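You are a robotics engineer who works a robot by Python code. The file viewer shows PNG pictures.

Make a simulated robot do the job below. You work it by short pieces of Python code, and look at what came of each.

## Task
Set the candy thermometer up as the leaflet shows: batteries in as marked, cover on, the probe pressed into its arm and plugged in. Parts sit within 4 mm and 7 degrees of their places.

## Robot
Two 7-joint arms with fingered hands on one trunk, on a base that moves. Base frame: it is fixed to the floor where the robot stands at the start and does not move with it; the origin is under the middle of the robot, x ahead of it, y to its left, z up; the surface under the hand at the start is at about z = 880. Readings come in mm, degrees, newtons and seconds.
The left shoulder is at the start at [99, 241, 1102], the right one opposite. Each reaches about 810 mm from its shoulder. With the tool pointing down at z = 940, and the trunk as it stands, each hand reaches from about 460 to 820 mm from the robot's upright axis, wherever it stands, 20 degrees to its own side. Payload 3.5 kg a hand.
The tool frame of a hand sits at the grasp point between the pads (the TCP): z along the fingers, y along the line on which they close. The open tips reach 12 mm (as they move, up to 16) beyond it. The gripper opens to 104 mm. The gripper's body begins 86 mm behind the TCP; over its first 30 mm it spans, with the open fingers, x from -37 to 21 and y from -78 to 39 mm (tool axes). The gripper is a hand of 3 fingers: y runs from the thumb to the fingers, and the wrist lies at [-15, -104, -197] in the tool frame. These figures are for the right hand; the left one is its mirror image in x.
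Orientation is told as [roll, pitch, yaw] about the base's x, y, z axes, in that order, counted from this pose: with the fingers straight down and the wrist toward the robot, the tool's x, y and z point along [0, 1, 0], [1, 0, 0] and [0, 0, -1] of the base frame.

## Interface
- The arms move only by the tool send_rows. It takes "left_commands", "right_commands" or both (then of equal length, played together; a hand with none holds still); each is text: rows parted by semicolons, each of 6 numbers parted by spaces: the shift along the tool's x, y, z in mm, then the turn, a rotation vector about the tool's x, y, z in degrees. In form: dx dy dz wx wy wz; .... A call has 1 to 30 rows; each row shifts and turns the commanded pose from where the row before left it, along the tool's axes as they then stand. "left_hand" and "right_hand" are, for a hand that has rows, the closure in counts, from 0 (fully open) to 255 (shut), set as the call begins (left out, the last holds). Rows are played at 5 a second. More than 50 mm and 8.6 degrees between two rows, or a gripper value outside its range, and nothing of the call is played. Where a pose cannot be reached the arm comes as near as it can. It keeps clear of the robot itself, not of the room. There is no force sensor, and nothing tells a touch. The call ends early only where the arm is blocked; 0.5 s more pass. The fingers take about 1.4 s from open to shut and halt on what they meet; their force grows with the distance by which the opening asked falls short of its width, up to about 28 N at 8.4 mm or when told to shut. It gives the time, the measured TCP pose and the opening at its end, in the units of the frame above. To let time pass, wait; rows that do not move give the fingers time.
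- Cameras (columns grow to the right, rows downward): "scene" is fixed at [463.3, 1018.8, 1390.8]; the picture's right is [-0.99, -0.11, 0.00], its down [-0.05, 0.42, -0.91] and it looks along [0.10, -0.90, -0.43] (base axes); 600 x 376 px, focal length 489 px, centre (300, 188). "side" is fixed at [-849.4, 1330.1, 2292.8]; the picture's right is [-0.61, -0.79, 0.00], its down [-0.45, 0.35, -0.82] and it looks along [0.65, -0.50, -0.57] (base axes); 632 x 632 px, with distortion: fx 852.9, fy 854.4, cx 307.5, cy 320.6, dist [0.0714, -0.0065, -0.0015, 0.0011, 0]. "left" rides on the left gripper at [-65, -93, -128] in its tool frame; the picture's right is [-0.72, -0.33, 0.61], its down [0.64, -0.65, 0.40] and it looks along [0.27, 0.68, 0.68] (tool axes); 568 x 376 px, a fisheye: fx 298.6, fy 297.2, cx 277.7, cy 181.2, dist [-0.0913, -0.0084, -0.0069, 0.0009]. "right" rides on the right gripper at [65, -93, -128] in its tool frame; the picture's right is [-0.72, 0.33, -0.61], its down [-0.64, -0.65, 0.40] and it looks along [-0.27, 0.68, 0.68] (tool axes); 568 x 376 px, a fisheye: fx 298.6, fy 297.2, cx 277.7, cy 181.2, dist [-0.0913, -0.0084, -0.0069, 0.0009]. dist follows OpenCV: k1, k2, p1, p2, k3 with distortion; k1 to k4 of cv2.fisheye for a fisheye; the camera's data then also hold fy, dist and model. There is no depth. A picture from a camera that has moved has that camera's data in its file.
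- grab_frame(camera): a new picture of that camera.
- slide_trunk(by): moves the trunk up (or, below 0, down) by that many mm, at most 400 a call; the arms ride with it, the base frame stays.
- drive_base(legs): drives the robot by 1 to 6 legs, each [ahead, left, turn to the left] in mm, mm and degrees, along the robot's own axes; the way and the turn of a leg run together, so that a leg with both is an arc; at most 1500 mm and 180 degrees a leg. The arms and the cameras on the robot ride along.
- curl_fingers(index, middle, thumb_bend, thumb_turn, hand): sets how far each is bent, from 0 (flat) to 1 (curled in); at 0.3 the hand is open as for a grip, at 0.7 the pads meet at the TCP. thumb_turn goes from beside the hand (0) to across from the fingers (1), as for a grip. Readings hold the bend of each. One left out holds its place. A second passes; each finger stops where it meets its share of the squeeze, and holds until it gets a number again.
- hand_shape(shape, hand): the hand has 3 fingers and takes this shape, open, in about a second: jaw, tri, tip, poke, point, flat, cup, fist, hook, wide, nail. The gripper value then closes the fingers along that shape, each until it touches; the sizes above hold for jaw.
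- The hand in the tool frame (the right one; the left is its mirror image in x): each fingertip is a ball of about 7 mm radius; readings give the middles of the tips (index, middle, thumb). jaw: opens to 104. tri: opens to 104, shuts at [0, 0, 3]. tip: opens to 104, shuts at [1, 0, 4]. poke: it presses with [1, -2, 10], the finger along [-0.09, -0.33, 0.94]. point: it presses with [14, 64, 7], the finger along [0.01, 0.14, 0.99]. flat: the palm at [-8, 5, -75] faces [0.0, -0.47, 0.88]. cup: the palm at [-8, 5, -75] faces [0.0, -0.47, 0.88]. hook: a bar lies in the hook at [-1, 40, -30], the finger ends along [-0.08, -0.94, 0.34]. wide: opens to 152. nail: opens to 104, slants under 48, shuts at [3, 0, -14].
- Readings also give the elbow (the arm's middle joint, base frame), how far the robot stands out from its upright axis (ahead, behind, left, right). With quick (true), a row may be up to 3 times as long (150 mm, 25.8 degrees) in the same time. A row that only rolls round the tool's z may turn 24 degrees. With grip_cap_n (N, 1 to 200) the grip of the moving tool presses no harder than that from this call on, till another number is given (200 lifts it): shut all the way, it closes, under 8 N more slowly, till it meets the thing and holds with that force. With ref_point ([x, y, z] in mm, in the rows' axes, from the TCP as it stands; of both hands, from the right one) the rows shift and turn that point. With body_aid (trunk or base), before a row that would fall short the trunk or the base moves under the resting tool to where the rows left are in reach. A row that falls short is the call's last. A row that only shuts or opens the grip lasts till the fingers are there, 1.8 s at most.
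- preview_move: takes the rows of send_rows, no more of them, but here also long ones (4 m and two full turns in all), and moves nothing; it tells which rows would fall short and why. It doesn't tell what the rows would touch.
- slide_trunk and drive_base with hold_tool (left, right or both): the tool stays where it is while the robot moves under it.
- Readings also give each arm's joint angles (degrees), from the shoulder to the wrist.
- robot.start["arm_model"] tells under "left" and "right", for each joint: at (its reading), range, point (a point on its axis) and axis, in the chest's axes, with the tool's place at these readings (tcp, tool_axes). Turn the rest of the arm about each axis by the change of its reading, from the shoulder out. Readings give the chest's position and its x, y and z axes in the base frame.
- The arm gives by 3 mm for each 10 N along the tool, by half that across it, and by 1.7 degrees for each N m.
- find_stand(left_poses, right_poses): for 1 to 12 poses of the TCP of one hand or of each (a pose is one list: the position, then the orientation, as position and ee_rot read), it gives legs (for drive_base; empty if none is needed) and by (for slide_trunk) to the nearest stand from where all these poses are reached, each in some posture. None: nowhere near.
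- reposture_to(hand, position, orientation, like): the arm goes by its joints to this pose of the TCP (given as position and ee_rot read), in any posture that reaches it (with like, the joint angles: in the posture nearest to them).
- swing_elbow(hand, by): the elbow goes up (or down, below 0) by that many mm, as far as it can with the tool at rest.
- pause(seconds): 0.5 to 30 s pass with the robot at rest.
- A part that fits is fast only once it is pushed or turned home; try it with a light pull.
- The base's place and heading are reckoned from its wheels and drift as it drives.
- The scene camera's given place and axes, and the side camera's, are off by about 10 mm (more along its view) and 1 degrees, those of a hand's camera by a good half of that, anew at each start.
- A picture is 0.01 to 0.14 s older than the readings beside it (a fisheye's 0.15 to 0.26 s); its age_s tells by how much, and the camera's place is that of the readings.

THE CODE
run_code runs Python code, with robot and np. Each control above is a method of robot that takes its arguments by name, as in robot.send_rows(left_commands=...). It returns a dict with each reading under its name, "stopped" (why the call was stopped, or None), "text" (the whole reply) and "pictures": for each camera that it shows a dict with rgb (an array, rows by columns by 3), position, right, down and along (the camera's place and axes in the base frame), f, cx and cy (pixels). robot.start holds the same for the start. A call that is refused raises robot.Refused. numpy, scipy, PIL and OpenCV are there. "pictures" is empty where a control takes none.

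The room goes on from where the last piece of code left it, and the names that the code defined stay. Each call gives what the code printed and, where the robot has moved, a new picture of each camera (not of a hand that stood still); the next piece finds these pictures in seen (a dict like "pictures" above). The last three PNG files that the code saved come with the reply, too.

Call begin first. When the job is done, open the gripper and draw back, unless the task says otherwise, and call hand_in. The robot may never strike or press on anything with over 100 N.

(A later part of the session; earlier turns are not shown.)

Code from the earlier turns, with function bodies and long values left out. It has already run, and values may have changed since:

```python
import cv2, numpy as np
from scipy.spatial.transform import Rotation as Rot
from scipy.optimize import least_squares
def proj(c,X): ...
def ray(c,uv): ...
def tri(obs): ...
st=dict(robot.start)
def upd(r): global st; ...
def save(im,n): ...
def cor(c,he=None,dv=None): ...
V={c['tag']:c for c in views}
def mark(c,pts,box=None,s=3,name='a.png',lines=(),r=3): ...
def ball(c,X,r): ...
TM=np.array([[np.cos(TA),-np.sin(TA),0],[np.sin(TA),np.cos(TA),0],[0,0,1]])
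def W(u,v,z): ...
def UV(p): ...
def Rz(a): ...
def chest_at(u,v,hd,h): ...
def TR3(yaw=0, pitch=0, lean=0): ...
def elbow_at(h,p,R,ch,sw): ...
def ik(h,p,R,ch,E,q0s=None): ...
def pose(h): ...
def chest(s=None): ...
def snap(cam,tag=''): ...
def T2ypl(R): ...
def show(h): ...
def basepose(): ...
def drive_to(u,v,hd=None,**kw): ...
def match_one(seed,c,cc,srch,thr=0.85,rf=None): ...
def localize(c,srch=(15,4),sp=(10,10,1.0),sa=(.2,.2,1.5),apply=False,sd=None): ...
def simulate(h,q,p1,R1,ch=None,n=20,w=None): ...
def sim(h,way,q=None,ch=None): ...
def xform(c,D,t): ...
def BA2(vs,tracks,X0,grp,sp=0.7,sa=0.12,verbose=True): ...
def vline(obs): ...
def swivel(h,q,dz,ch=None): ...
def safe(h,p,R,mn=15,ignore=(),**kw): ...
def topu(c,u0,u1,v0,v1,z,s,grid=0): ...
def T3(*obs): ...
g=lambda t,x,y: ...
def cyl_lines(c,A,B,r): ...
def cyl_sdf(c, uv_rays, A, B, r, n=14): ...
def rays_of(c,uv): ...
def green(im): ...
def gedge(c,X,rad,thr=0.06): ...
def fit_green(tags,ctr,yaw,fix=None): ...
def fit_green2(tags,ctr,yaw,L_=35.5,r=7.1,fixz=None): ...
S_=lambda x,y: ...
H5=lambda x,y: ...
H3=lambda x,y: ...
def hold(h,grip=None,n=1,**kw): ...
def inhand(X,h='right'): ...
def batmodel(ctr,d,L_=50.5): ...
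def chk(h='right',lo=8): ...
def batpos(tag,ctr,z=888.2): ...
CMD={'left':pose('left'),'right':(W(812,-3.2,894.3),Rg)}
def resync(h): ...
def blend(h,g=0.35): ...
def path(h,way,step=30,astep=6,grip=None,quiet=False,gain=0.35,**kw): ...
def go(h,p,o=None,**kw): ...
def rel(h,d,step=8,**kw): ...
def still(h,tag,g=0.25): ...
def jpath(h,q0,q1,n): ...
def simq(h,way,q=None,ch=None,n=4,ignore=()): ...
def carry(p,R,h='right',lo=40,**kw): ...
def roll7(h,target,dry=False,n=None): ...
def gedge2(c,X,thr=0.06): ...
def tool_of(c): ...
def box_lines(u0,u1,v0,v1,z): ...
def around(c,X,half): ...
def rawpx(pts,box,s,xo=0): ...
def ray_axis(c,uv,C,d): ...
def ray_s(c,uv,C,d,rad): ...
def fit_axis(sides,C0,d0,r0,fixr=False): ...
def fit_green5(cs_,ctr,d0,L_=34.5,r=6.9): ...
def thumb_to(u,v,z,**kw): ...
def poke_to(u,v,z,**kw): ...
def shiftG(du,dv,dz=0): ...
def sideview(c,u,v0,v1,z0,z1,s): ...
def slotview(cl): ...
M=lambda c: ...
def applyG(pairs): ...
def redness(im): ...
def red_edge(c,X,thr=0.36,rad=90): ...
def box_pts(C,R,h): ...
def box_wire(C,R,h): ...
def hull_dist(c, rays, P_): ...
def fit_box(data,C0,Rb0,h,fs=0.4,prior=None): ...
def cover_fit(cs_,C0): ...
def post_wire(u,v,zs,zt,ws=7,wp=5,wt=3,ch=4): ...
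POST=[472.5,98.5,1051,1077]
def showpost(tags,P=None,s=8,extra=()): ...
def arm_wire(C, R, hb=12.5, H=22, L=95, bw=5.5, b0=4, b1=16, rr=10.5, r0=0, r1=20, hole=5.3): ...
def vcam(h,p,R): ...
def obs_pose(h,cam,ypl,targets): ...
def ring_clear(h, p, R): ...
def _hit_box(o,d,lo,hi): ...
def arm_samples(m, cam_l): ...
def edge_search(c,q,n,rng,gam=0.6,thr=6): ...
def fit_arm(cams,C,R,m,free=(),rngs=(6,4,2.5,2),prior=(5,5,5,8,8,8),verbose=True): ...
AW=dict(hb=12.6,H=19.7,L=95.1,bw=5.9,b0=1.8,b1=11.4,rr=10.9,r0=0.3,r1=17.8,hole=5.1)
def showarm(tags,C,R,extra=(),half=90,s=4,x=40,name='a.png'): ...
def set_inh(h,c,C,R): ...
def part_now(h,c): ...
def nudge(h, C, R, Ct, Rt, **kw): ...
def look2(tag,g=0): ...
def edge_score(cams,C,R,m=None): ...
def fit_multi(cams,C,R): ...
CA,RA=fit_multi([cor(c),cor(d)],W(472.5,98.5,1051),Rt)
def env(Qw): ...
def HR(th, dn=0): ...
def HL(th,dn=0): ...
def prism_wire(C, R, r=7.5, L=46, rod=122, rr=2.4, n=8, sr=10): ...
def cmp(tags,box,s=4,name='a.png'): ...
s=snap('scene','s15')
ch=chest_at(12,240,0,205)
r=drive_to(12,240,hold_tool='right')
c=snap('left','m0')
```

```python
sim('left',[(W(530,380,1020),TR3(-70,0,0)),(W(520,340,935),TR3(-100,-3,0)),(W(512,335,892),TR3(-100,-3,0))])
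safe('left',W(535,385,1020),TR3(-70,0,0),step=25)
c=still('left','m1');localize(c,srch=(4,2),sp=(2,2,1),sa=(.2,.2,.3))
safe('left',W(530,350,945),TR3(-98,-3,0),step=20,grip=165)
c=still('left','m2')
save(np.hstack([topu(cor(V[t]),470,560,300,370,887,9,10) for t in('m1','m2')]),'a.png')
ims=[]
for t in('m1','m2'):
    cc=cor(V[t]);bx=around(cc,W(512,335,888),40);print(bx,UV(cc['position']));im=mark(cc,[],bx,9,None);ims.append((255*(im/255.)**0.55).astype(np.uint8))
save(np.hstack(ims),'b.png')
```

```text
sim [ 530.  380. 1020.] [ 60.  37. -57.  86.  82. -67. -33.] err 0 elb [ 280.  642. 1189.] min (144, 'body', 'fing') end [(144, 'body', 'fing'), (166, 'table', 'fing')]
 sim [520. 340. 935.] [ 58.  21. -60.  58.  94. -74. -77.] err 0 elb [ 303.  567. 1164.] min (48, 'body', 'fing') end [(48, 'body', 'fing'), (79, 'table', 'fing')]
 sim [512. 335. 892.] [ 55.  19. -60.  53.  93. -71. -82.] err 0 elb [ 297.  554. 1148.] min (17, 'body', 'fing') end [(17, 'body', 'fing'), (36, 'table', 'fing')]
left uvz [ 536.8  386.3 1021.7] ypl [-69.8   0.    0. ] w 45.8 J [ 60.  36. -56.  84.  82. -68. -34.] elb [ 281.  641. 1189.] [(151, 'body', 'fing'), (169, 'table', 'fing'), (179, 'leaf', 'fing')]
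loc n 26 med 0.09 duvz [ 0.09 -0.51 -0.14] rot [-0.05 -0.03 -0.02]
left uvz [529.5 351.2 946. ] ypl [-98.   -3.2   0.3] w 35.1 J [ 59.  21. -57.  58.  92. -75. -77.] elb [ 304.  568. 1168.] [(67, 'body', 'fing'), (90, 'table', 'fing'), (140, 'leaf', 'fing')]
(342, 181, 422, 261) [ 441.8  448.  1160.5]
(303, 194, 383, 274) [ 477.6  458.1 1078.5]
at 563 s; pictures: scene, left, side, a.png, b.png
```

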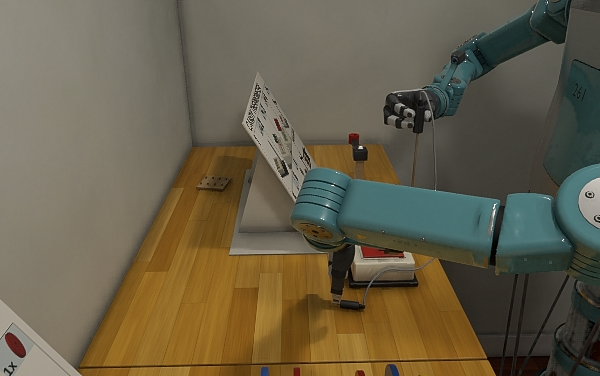

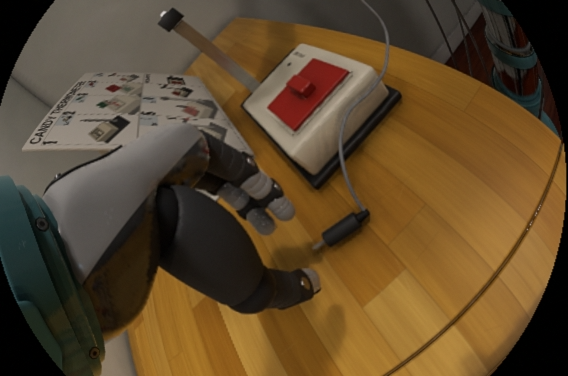

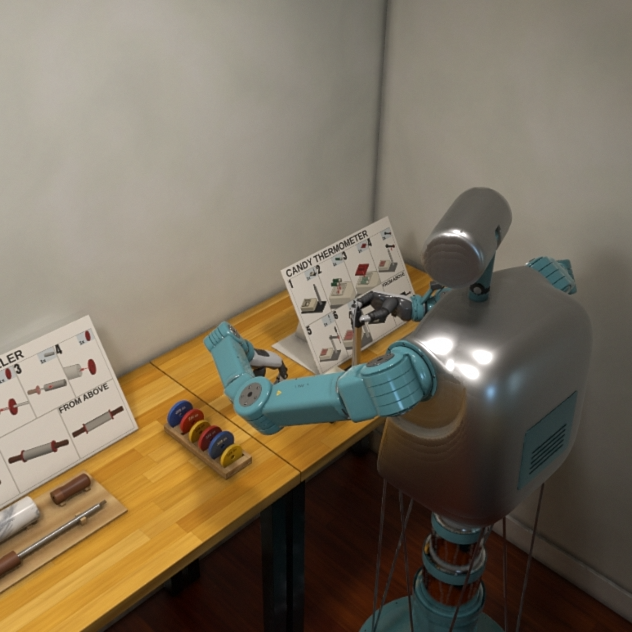

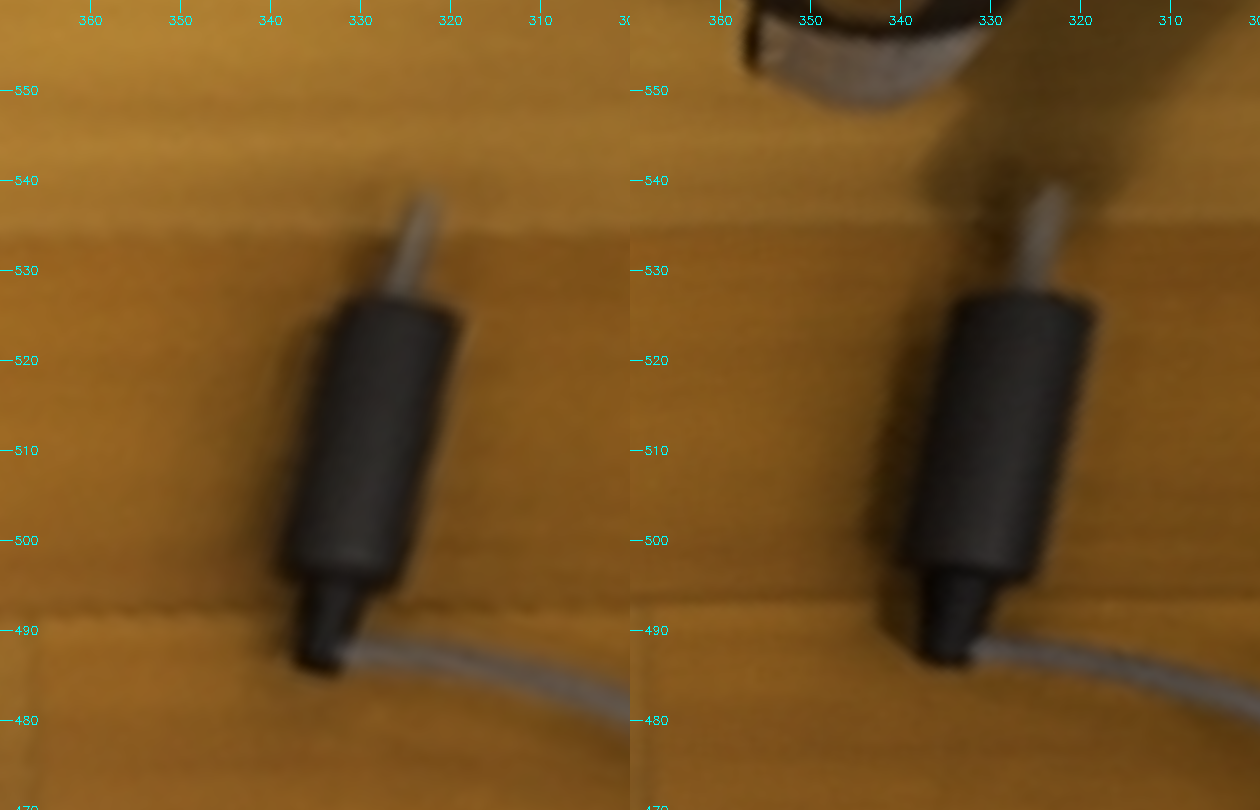

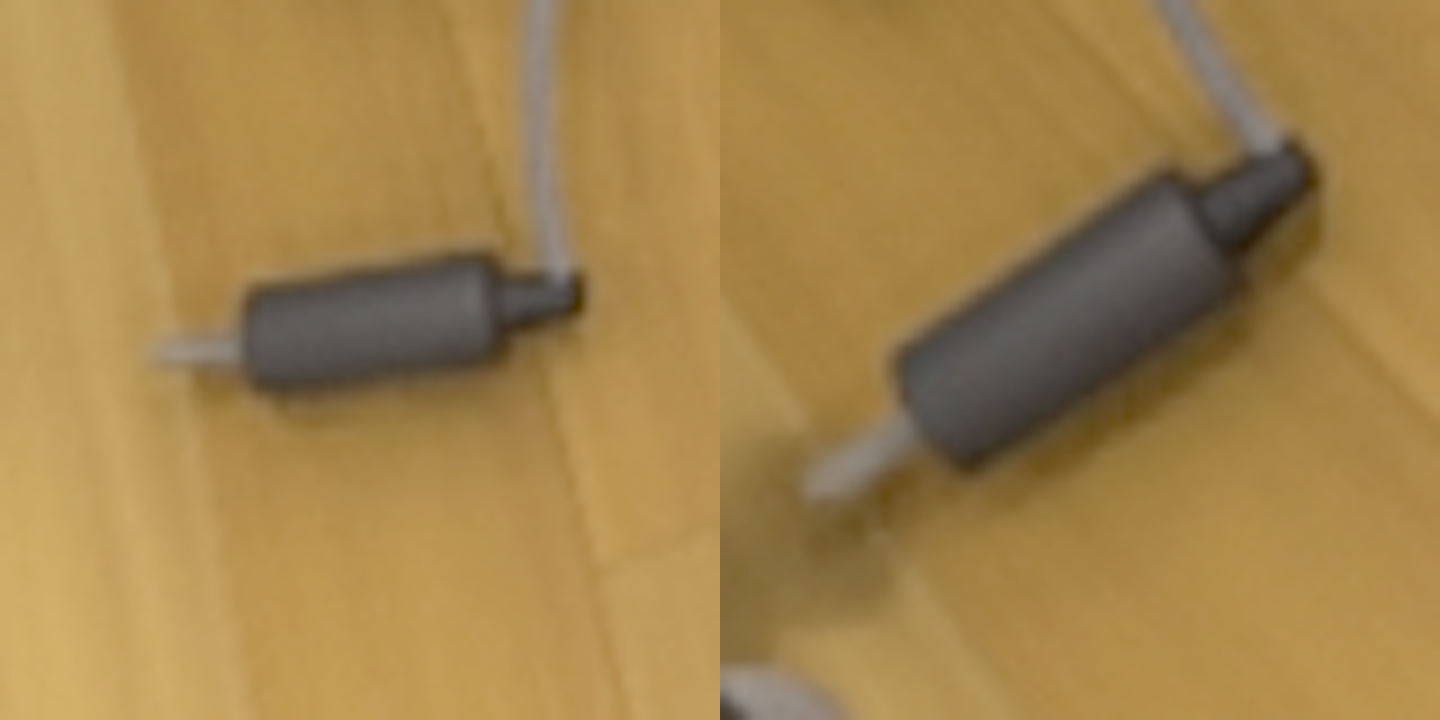

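```python
def plug_wire(C,R,r=6.5,L=30,pin=14,pr=1.9,sr=10):
    T=lambda x,y,z:C+R@np.array([x,y,z],float);th=np.linspace(0,6.2832,19)
    Ls=[[T(r_*np.cos(t),r_*np.sin(t),z) for t in th] for r_,z in((r,0),(r,L),(2.6,L+sr),(pr,-pin+2))]
    return Ls+[[T(0,0,0),T(0,0,-pin)]]
Cg=W(525.6,326,887.5);Rq=TM@Rz(-12)@np.array([[0,0,-1],[0,1,0],[1,0,0.]])
Rl=TR3(-102,-3,0);pg=Cg+Rq[:,2]*17.5+[0,0,4]+Rl[:,1]*0.7
print(UV(pg))
safe('left',pg+[0,0,16],Rl,step=10,ignore=('table',),mn=8)
safe('left',pg+[0,0,1.5],Rl,step=5,ignore=('table',),mn=8)
c=still('left','m3');tp,tR=tool_of(c);print(UV(tp),tR.T@(Cg-tp))
ims=[]
for t in('m2','m3'):
    cc=cor(V[t]);bx=around(cc,W(512,329,888),50);im=mark(cc,[],bx,8,None,lines=plug_wire(Cg,Rq));ims.append((255*(im/255.)**0.55).astype(np.uint8))
save(np.hstack(ims),'a.png')
```

```text
[508.3 329.  891.5]
left uvz [509.1 327.1 907.4] ypl [-102.3   -3.    -0.1] w 35.1 J [ 56.  18. -60.  55.  92. -73. -81.] elb [ 300.  555. 1153.] [(17, 'body', 'fing'), (52, 'table', 'fing'), (120, 'leaf', 'fing')]
left uvz [509.8 328.8 894.1] ypl [-102.3   -3.    -0.2] w 35.1 J [ 56.  17. -60.  52.  92. -72. -84.] elb [ 300.  546. 1150.] [(11, 'body', 'fing'), (38, 'table', 'fing'), (118, 'leaf', 'fing')]
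[509.8 328.9 894. ] [16.1 -0.9  6.4]
at 566 s; pictures: scene, left, side, a.png
```

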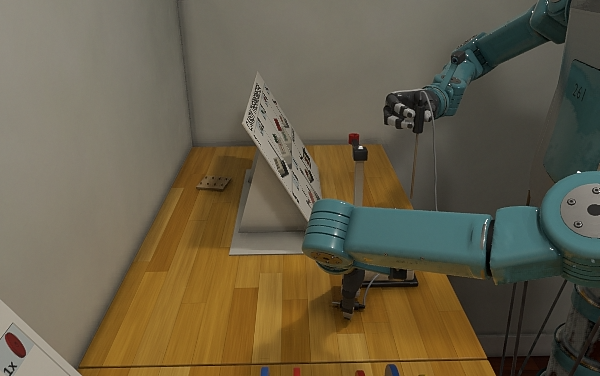

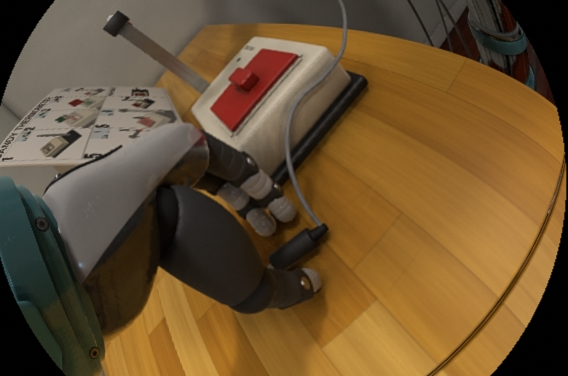

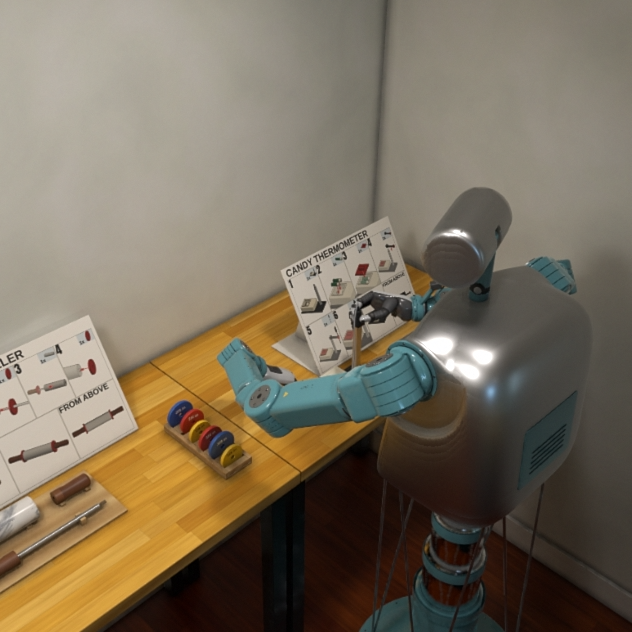

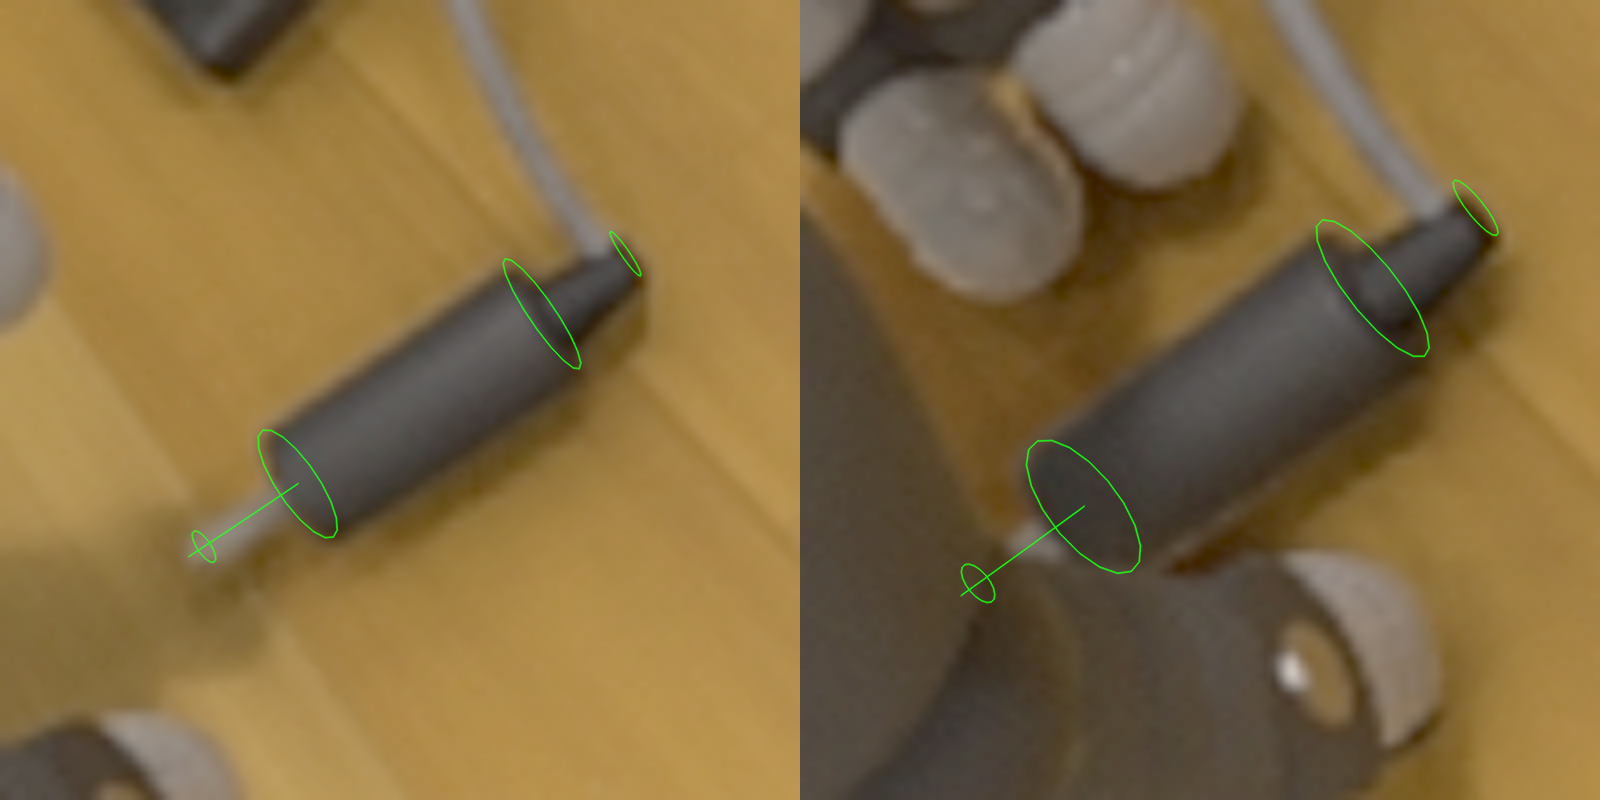

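```python
print(UV(CMD['left'][0]))
rel('left',[-0.2,0,-2.6],gain=0)
hold('left',255,n=1,grip_cap_n=6)
hold('left',255,n=2,grip_cap_n=9)
c=snap('left','m4')
rel('left',[0,0,20],step=6,gain=0)
c=still('left','m5');print(st['left_gripper_width'],st['left_fingertips'])
upd(robot.pause(seconds=3));c=snap('left','m6');print(st['left_gripper_width'],st['left_fingertips'])
cmp(['m4','m5','m6'],(245,190,345,290),6)
```

```text
[509.1 328.9 893.6]
left uvz [510.  328.8 893.8] ypl [-102.2   -3.    -0.1] w 36.3 J [ 56.  17. -60.  52.  92. -72. -84.] elb [ 300.  548. 1149.] [(11, 'body', 'fing'), (38, 'table', 'fing'), (118, 'leaf', 'fing')]
left w 9.6 [[-6.5, 7.5, 4.2], [10.3, 9.4, 3.6], [0.6, -16.4, 3.1]]
left w 7.6 [[-6.5, 7.5, 4.2], [10.7, 8.6, 4.4], [-0.1, -15.6, 3.2]]
left uvz [508.2 327.5 911.3] ypl [-102.2   -3.    -0.1] w 7.5 J [ 56.  19. -60.  57.  92. -73. -80.] elb [ 300.  557. 1153.] [(20, 'body', 'fing'), (55, 'table', 'fing'), (123, 'leaf', 'fing')]
7.5 [[-6.9, 7.3, 3.1], [10.7, 8.6, 4.4], [-0.1, -15.2, 2.3]]
7.5 [[-6.9, 7.3, 3.1], [10.7, 8.6, 4.4], [-0.1, -15.2, 2.3]]
at 574 s; pictures: scene, left, side, a.png
```

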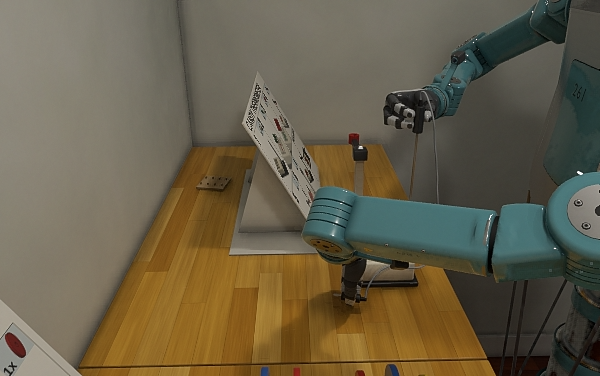

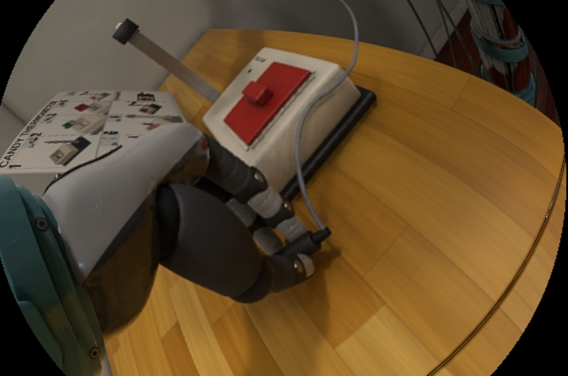

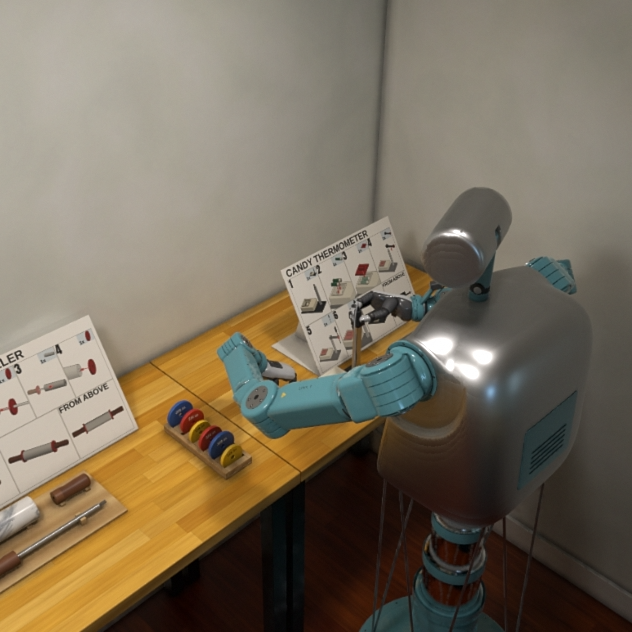

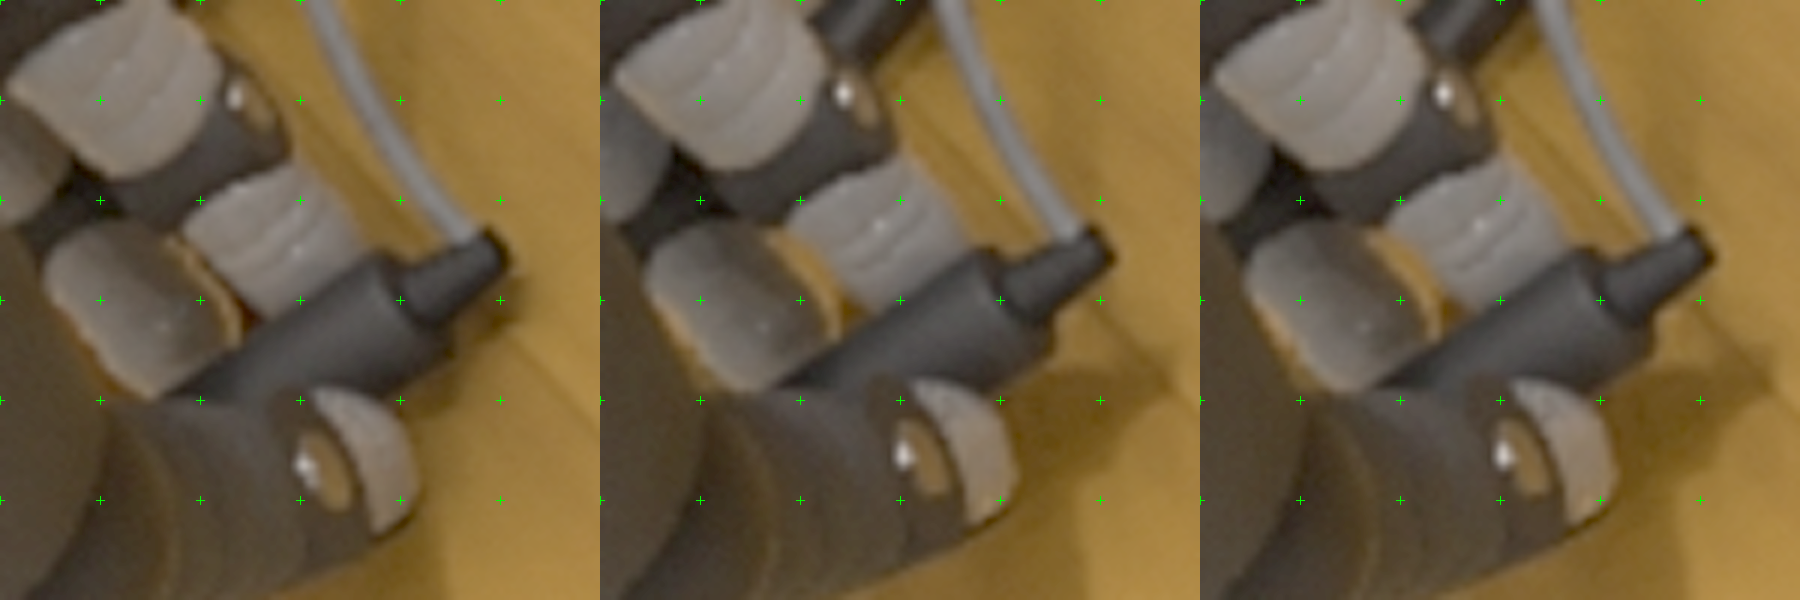

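```python
print('right');sim('right',[(W(395,150,1225),HR(90)),(W(410,10,1230),HR(90)),(W(473.8,3.4,1230),HR(90)),(W(473.8,3.4,1160),HR(90)),(W(473.8,3.4,1090),HR(90))])
for b in[(-60,240,0,205)]:
    print(b);sim('right',[(W(410,10,1230),HR(90)),(W(473.8,3.4,1230),HR(90)),(W(473.8,3.4,1090),HR(90))],None,chest_at(*b))
print('left')
for p,R in[(W(440,200,1060),TR3(-70,-3,0)),(W(430,190,1080),TR3(-70,-25,0)),(W(420,190,1060),HL(-80)),(W(420,200,1060),HL(-60))]:
    q=sim('left',[(W(490,320,1020),Rl),(p,R)]);c_=vcam('left',p,R);print('   cam',UV(c_['position']).round(),proj(c_,[W(473,3,1066),W(473,3,1120),W(473,3,1220),W(430,161,931)]).round().tolist())
```

```text
right
 sim [ 395.  150. 1225.] [ 40.  73. -59. 138. 137.   9.  18.] err 0 elb [ 137. -280. 1236.] min (71, 'post', 'palm') end [(109, 'rwall', 'elbow'), (132, 'beam', 'palm')]
 sim [ 410.   10. 1230.] [-15.  61.  16. 123. 138. -32.  19.] err 0 elb [  40. -267. 1178.] min (106, 'rwall', 'elbow') end [(122, 'rwall', 'elbow'), (143, 'beam', 'fing')]
 sim [ 473.8    3.4 1230. ] [  9.  61.  -4. 110. 137. -35.  20.] err 0 elb [ 101. -262. 1173.] min (121, 'rwall', 'elbow') end [(127, 'rwall', 'elbow'), (146, 'beam', 'fing')]
 sim [ 473.8    3.4 1160. ] [  5.  52.  -5. 103. 136. -40.   9.] err 0 elb [  93. -237. 1133.] min (82, 'beam', 'fing') end [(82, 'beam', 'fing'), (136, 'leaf', 'fing')]
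 sim [ 473.8    3.4 1090. ] [  4.  44.  -6.  93. 135. -46.  -1.] err 0 elb [  91. -208. 1101.] min (32, 'beam', 'fing') end [(32, 'beam', 'fing'), (102, 'leaf', 'fing')]
(-60, 240, 0, 205)
 sim [ 410.   10. 1230.] [ 15.  64. -11. 109. 140. -32.  19.] err 0 elb [  40. -268. 1178.] min (106, 'post', 'fing') end [(121, 'rwall', 'elbow'), (143, 'beam', 'fing')]
 sim [ 473.8    3.4 1230. ] [ 34.  55. -22.  93. 134. -39.  21.] err 0 elb [  98. -243. 1166.] min (122, 'rwall', 'elbow') end [(146, 'beam', 'fing'), (146, 'rwall', 'elbow')]
 sim [ 473.8    3.4 1090. ] [ 24.  42. -19.  77. 136. -48.  -2.] err 0 elb [  91. -196. 1103.] min (32, 'beam', 'fing') end [(32, 'beam', 'fing'), (102, 'leaf', 'fing')]
left
 sim [ 490.  320. 1020.] [ 61.  26. -58.  78.  93. -79. -61.] err 0 elb [ 304.  594. 1183.] min (23, 'body', 'fing') end [(119, 'body', 'fing'), (157, 'beam', 'fing')]
 sim [ 440.  200. 1060.] [ 61.  20. -63. 104.  61. -70.   3.] err 0 elb [ 311.  560. 1171.] min (53, 'post', 'fing') end [(53, 'post', 'fing'), (55, 'beam', 'fing')]
   cam [ 345.  271. 1183.] [[245.0, 70.0], [209.0, 40.0], [140.0, -11.0], [370.0, 236.0]]
 sim [ 490.  320. 1020.] [ 61.  26. -58.  78.  93. -79. -61.] err 0 elb [ 304.  594. 1183.] min (23, 'body', 'fing') end [(119, 'body', 'fing'), (157, 'beam', 'fing')]
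 sim [ 430.  190. 1080.] [ 46.  26. -54. 115.  57. -51.  -4.] err 0 elb [ 259.  595. 1122.] min (80, 'post', 'fing') end [(80, 'post', 'fing'), (84, 'beam', 'fing')]
   cam [ 322.  298. 1157.] [[295.0, 134.0], [262.0, 101.0], [199.0, 43.0], [396.0, 298.0]]
 sim [ 490.  320. 1020.] [ 61.  26. -58.  78.  93. -79. -61.] err 0 elb [ 304.  594. 1183.] min (23, 'body', 'fing') end [(119, 'body', 'fing'), (157, 'beam', 'fing')]
 sim [ 420.  190. 1060.] [ 30.  33. -74. 112. 119.  29.   6.] err 0 elb [ 183.  625. 1082.] min (93, 'body', 'flange') end [(93, 'body', 'flange'), (112, 'beam', 'fing')]
   cam [ 306.  300. 1125.] [[380.0, 262.0], [417.0, 233.0], [477.0, 176.0], [193.0, 322.0]]
 sim [ 490.  320. 1020.] [ 61.  26. -58.  78.  93. -79. -61.] err 0 elb [ 304.  594. 1183.] min (23, 'body', 'fing') end [(119, 'body', 'fing'), (157, 'beam', 'fing')]
 sim [ 420.  200. 1060.] [ 10.  21. -62. 115. 116.  43. -12.] err 1 elb [ 106.  568. 1031.] min (99, 'body', 'fing') end [(100, 'body', 'palm'), (126, 'table', 'flange')]
   cam [ 275.  264. 1125.] [[410.0, 312.0], [449.0, 282.0], [511.0, 221.0], [204.0, 337.0]]
at 574 s; pictures: none, as the robot has not moved
```

```python
carry(W(490,340,1020),Rl,h='left',lo=6,step=12,ignore=('table',))
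carry(W(390,100,1205),HR(90),lo=8,step=12)
carry(W(430,270,1060),TR3(-75,-10,0),h='left',lo=6,step=12)
carry(W(420,5,1232),HR(90),lo=8,step=12)
carry(W(405,205,1060),TR3(-55,-20,0),h='left',lo=6,step=12)
carry(W(473.8,3.4,1234),HR(90),lo=8,step=10)
c=still('right','n0');d=snap('left','n0L')
localize(c,srch=(6,3),sp=(2,2,1),sa=(.2,.2,.3));localize(d,srch=(6,3),sp=(2,2,1),sa=(.2,.2,.3))
mark(cor(c),[],None,2,'a.png',lines=arm_wire(CA,RA,**AW));mark(cor(d),[],None,2,'b.png',lines=arm_wire(CA,RA,**AW))
```

```text
left uvz [ 489.9  341.3 1019. ] ypl [-102.2   -3.    -0.1] w 8.8 J [ 61.  29. -58.  79.  95. -80. -63.] elb [ 297.  607. 1185.] [(123, 'body', 'fing'), (164, 'table', 'fing'), (173, 'leaf', 'fing')]
right uvz [ 388.4   99.3 1206. ] ypl [ 0.1  0.2 90. ] w 9.5 J [ -5.  66. -10. 134. 126. -10.  25.] elb [  67. -271. 1185.] [(117, 'rwall', 'elbow'), (119, 'beam', 'palm'), (123, 'post', 'fing')]
left uvz [ 430.2  270.9 1058.8] ypl [-74.9  -9.7   0. ] w 7.7 J [ 54.  35. -58. 113.  72. -61. -12.] elb [ 268.  639. 1165.] [(126, 'beam', 'fing'), (126, 'post', 'fing'), (154, 'body', 'fing')]
right uvz [ 421.6    5.3 1234.1] ypl [ 0.2 -0.3 90. ] w 9.5 J [-10.  60.  13. 120. 136. -35.  21.] elb [  52. -265. 1169.] [(125, 'rwall', 'elbow'), (147, 'beam', 'fing'), (187, 'post', 'fing')]
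left uvz [ 403.8  203.5 1060.1] ypl [-54.9 -20.2  -0.1] w 7.7 J [ 41.  26. -58. 126.  31. -62.  22.] elb [ 239.  594. 1103.] [(87, 'post', 'fing'), (89, 'beam', 'fing'), (143, 'body', 'fing')]
right uvz [ 474.6    1.8 1233.6] ypl [-0.3  0.2 90.1] w 10.0 J [  9.  61.  -4. 110. 135. -35.  22.] elb [ 103. -259. 1172.] [(128, 'rwall', 'elbow'), (150, 'beam', 'fing'), (170, 'leaf', 'fing')]
loc n 6 med 0.10 duvz [0.69 1.62 2.62] rot [-0.04 -0.07  0.11]
loc n 23 med 0.09 duvz [-1.14 -2.02 -0.66] rot [-0.03 -0.06 -0.04]
at 588 s; pictures: scene, right, left, side, a.png, b.png
```

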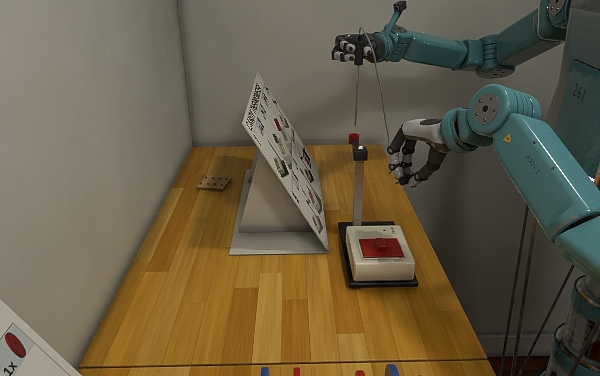

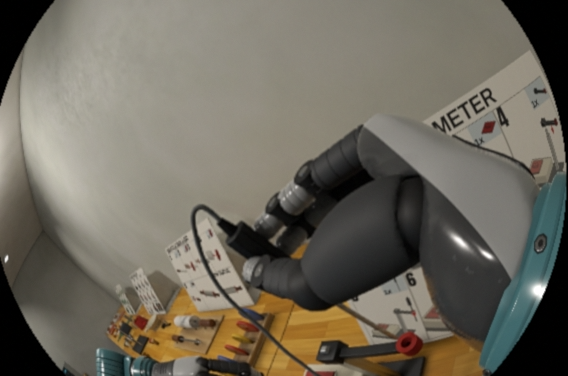

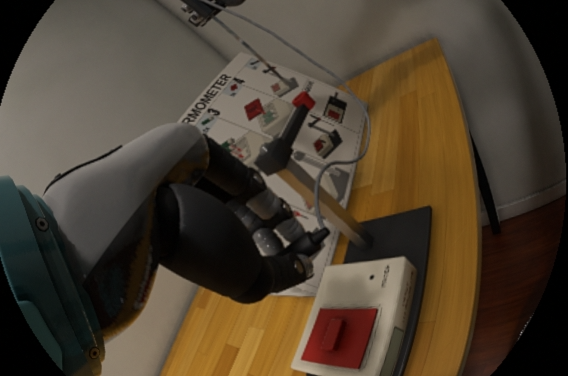

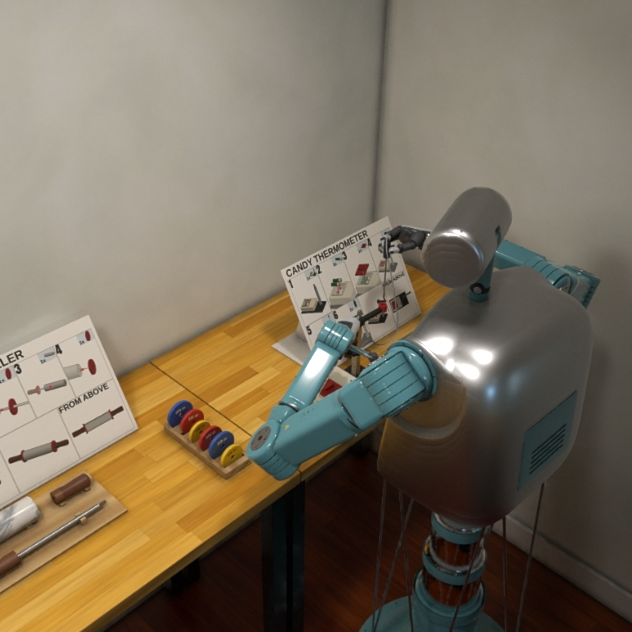

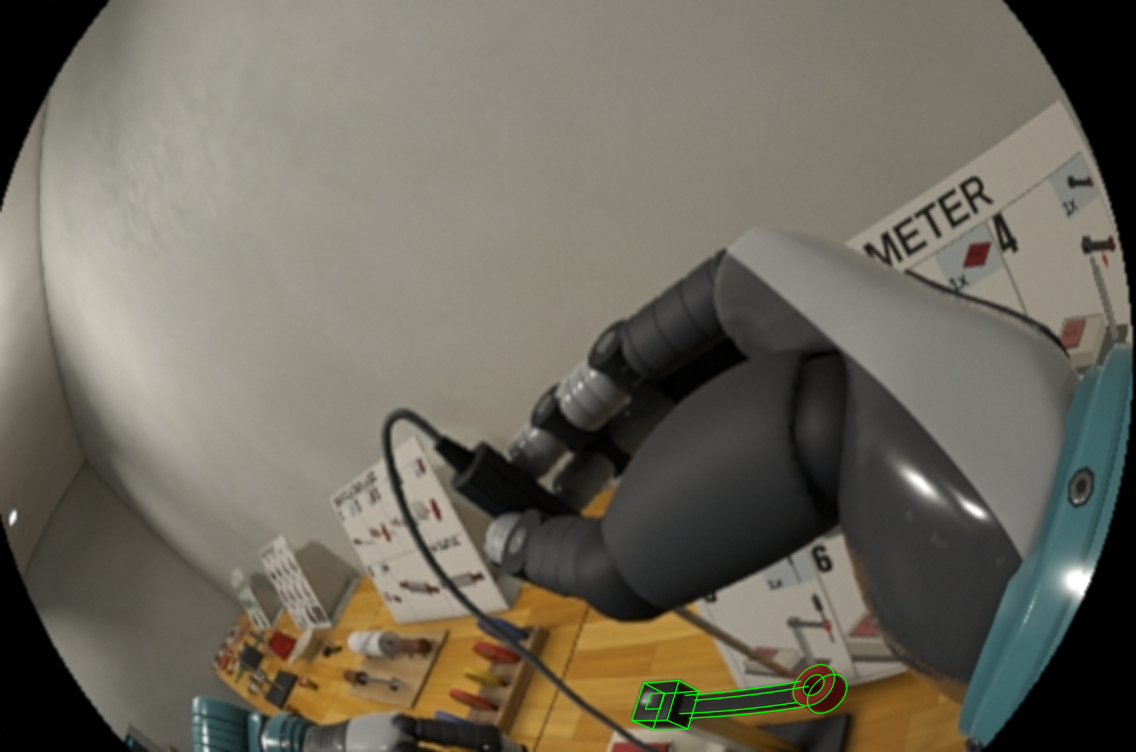

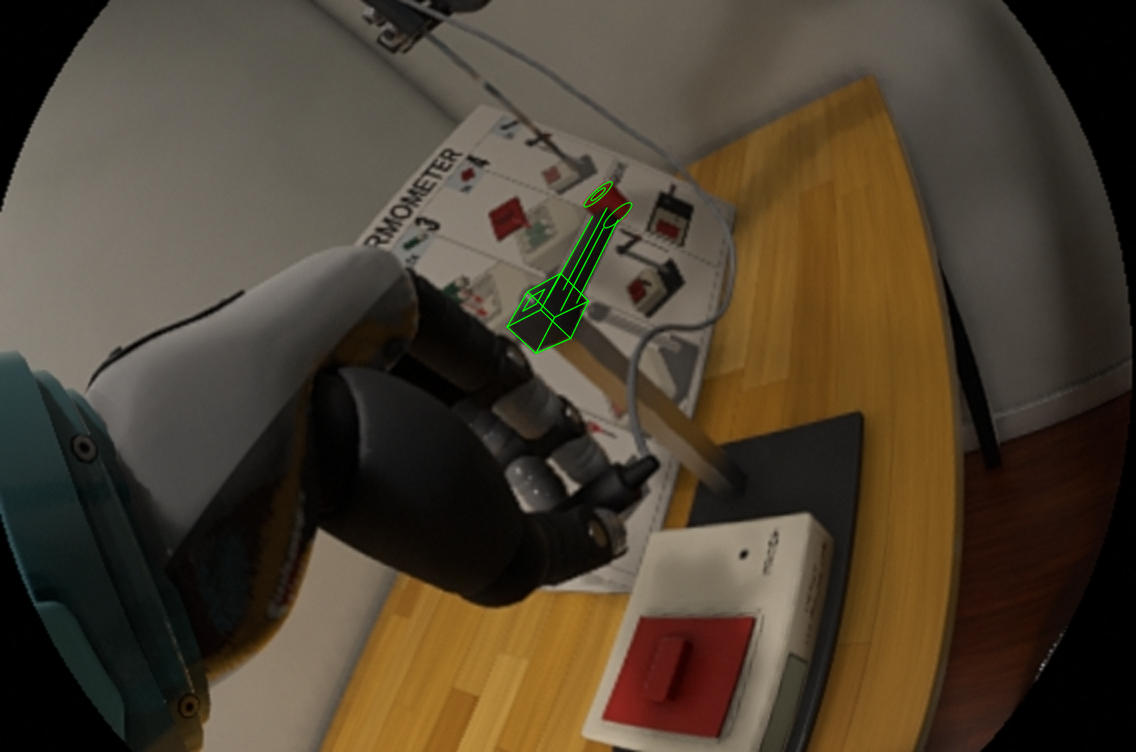

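```python
def gam(im,g=0.6):return (255*(im/255.)**g).astype(np.uint8)
for t in('n0','n0L'):fit_arm([cor(V[t])],CA,RA,AW,rngs=(3,2),prior=(3,3,1,0.3,0.3,0.5))
bR=(325,285,435,365);bL=(195,0,335,125)
save(gam(mark(cor(V['n0']),[],bR,10,None)),'a.png');save(gam(mark(cor(V['n0L']),[],bL,9,None)),'b.png')
```

```text
arm [ 473.69  101.19 1049.62] rpy [  0.49   2.47 -89.15] n [174] inl 0.8 {}
arm [ 476.08   96.18 1049.73] rpy [ -0.08   1.83 -89.74] n [154] inl 0.75 {}
at 588 s; pictures: a.png, b.png
```

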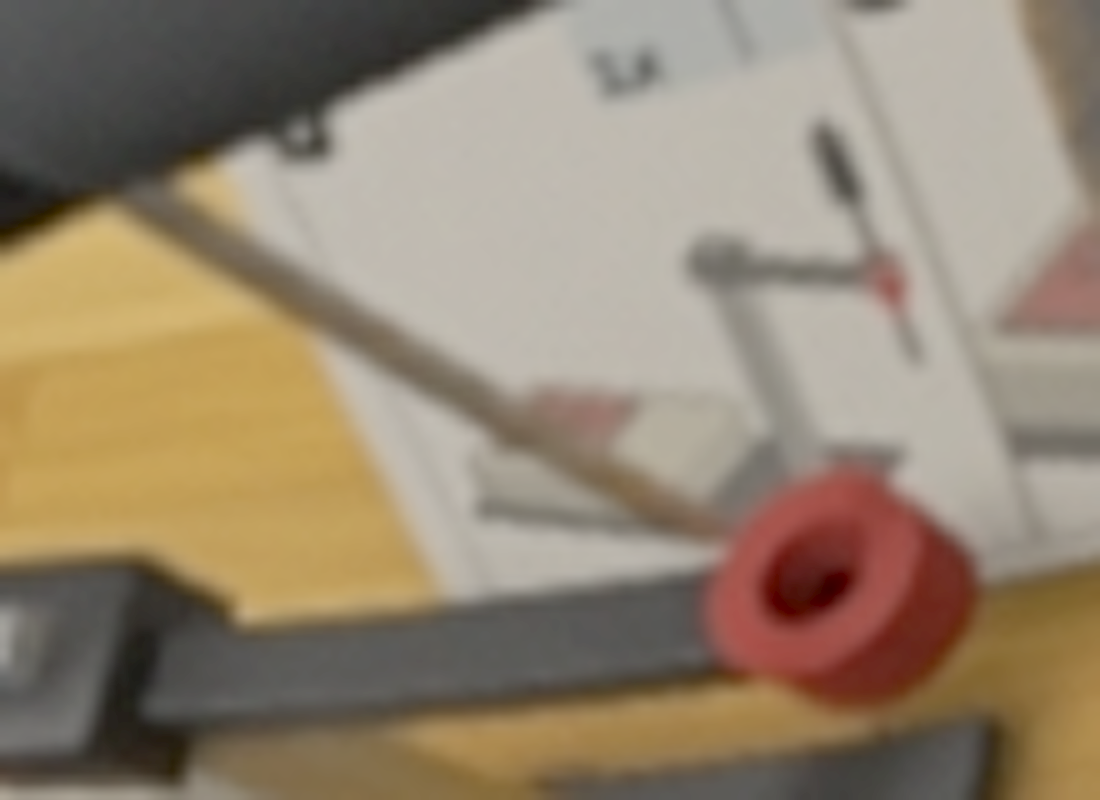

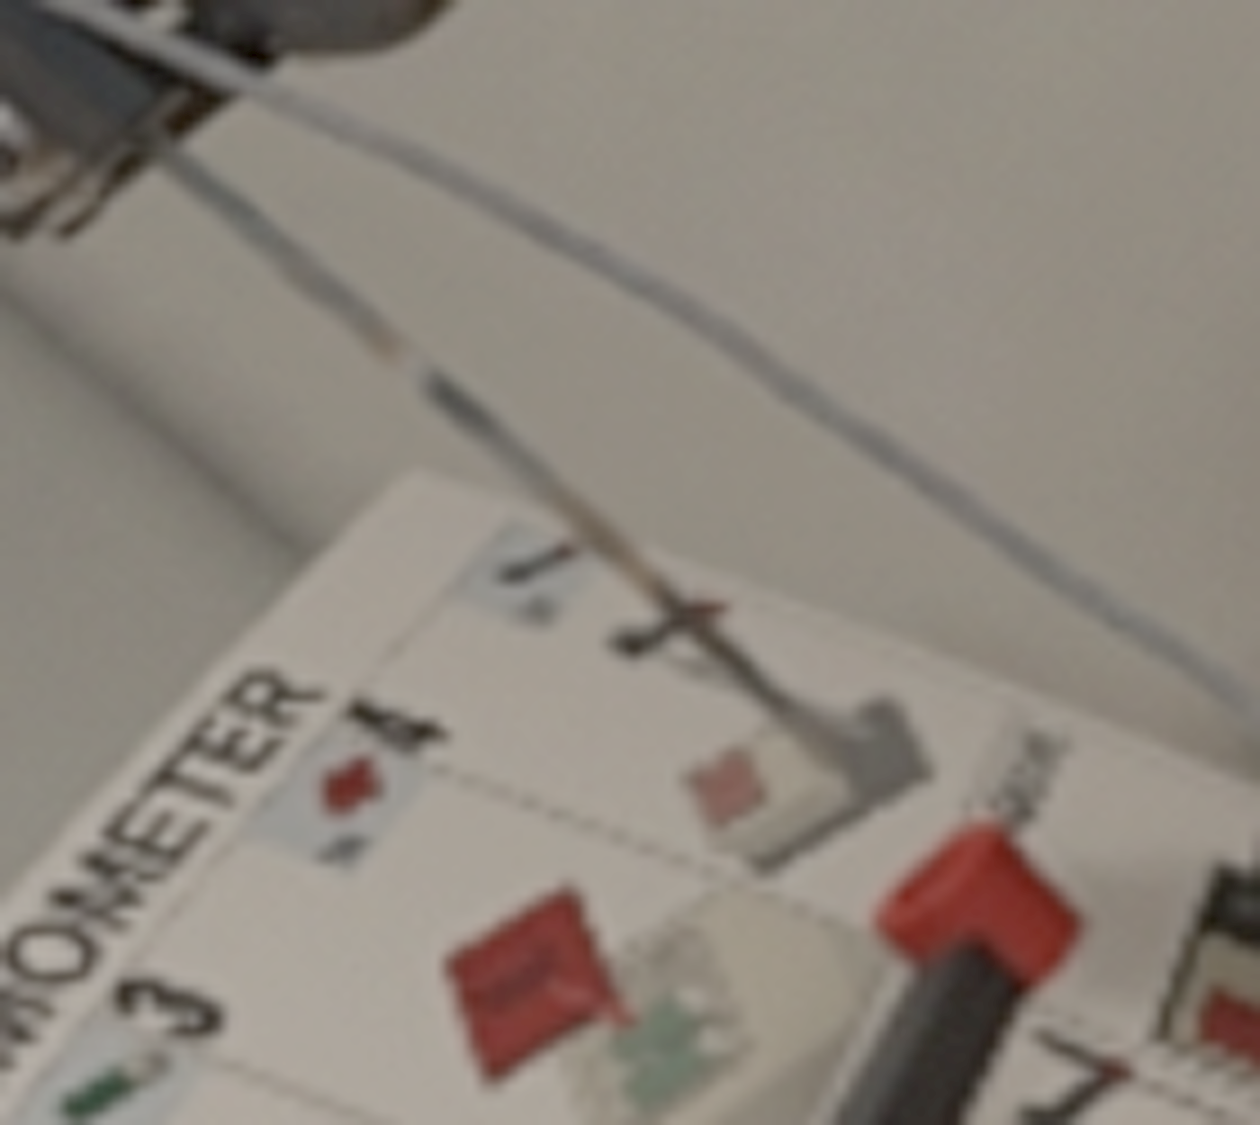

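```python
def line3(obs,z0=1066,z1=1200):
    def f(x):
        A=W(x[0],x[1],z0);B=W(x[2],x[3],z1);o=[]
        for c,pts in obs:
            n=np.cross(A-c['position'],B-c['position']);n/=np.linalg.norm(n)
            o+=[298*n@ray(c,p)/np.linalg.norm(ray(c,p)) for p in pts]
        return np.array(o)
    s=least_squares(f,[473,3,473,3],loss='soft_l1',f_scale=0.4);x=s.x
    print('at z%d (%.2f %.2f) at z%d (%.2f %.2f) tilt u %.2f v %.2f res %.2f'%(z0,x[0],x[1],z1,x[2],x[3],np.degrees((x[2]-x[0])/(z1-z0)),np.degrees((x[3]-x[1])/(z1-z0)),np.abs(s.fun).max()));return x
pR=rawpx([(150,205),(300,298),(450,385),(600,470),(700,522)],bR,10);pL=rawpx([(185,172),(350,312),(470,415),(600,540),(750,675)],bL,9)
cR,cL=cor(V['n0']),cor(V['n0L'])
x=line3([(cR,pR),(cL,pL)])
ringR=rawpx([(812,570)],bR,10)[0];ringL=rawpx([(932,872)],bL,9)[0]
X,e=tri([(cR,ringR),(cL,ringL)]);print('ring',UV(X).round(2),e)
X,e=tri([(cR,rawpx([(728,537)],bR,10)[0]),(cL,rawpx([(778,702)],bL,9)[0])]);print('tip',UV(X).round(2),e)
print('tool',UV(tool_of(V['n0'])[0]))
```

```text
at z1066 (472.48 2.89) at z1200 (471.00 6.89) tilt u -0.63 v 1.71 res 0.38
ring [ 474.1    3.7 1066.5] [0.15723064137882029, 0.15021890405197513]
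tip [ 471.4   -0.1 1094.8] [3.365882288466631, 2.9196026977365532]
tool [ 475.4    4.  1236.5]
at 588 s; pictures: none, as the robot has not moved
```

```python
def axis_pose(x,z0=1066,z1=1200):
    A=W(x[0],x[1],z0);B=W(x[2],x[3],z1);d=(B-A)/np.linalg.norm(B-A);return A,d
def on_axis(A,d,c,px):
    r=ray(c,px);t=np.linalg.lstsq(np.c_[d,-r],c['position']-A,rcond=None)[0][0];return A+t*d
def align(h,A,d,At,dt,**kw):
    ax=np.cross(d,dt);D=Rot.from_rotvec(ax/np.linalg.norm(ax)*np.arcsin(np.linalg.norm(ax))).as_matrix() if np.linalg.norm(ax)>1e-6 else np.eye(3)
    p,Rc=CMD[h];kw.setdefault('gain',0);kw.setdefault('step',5);kw.setdefault('astep',2)
    return go(h,At+D@(p-A),D@Rc,**kw)
A,d=axis_pose(x);tip=on_axis(A,d,cR,rawpx([(728,537)],bR,10)[0]);print('tip',UV(tip))
RING=W(474.1,3.7,1066.2);dt=TM@np.array([0,-np.sin(np.radians(1.0)),np.cos(np.radians(1.0))])
align('right',tip,d,RING+dt*7,dt)
def lookR(tag):
    c=still('right',tag,0);d=snap('left',tag+'L')
    localize(c,srch=(6,3),sp=(2,2,1),sa=(.2,.2,.3));localize(d,srch=(6,3),sp=(2,2,1),sa=(.2,.2,.3));print('w',st['right_gripper_width'],st['left_gripper_width']);return cor(c),cor(d)
cR,cL=lookR('n1')
ln=[[RING+dt*7,RING+dt*130]]
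save(gam(mark(cR,[],bR,10,None,lines=ln)),'a.png');save(gam(mark(cL,[],bL,9,None,lines=ln)),'b.png')
```

```text
tip [ 472.3    3.4 1084.6]
right uvz [ 477.3   -4.1 1221.7] ypl [-0.2  0.5 92.7] w 10.0 J [  8.  57.  -3. 106. 137. -38.  19.] elb [ 102. -251. 1156.] [(138, 'rwall', 'elbow'), (139, 'beam', 'fing'), (160, 'leaf', 'fing')]
loc n 7 med 0.09 duvz [ 0.02 -0.4   1.81] rot [-0.04 -0.03  0.07]
loc n 23 med 0.12 duvz [-1.18 -2.11 -0.64] rot [-0.03 -0.05 -0.02]
w 10.0 7.1
at 589 s; pictures: scene, right, side, a.png, b.png
```

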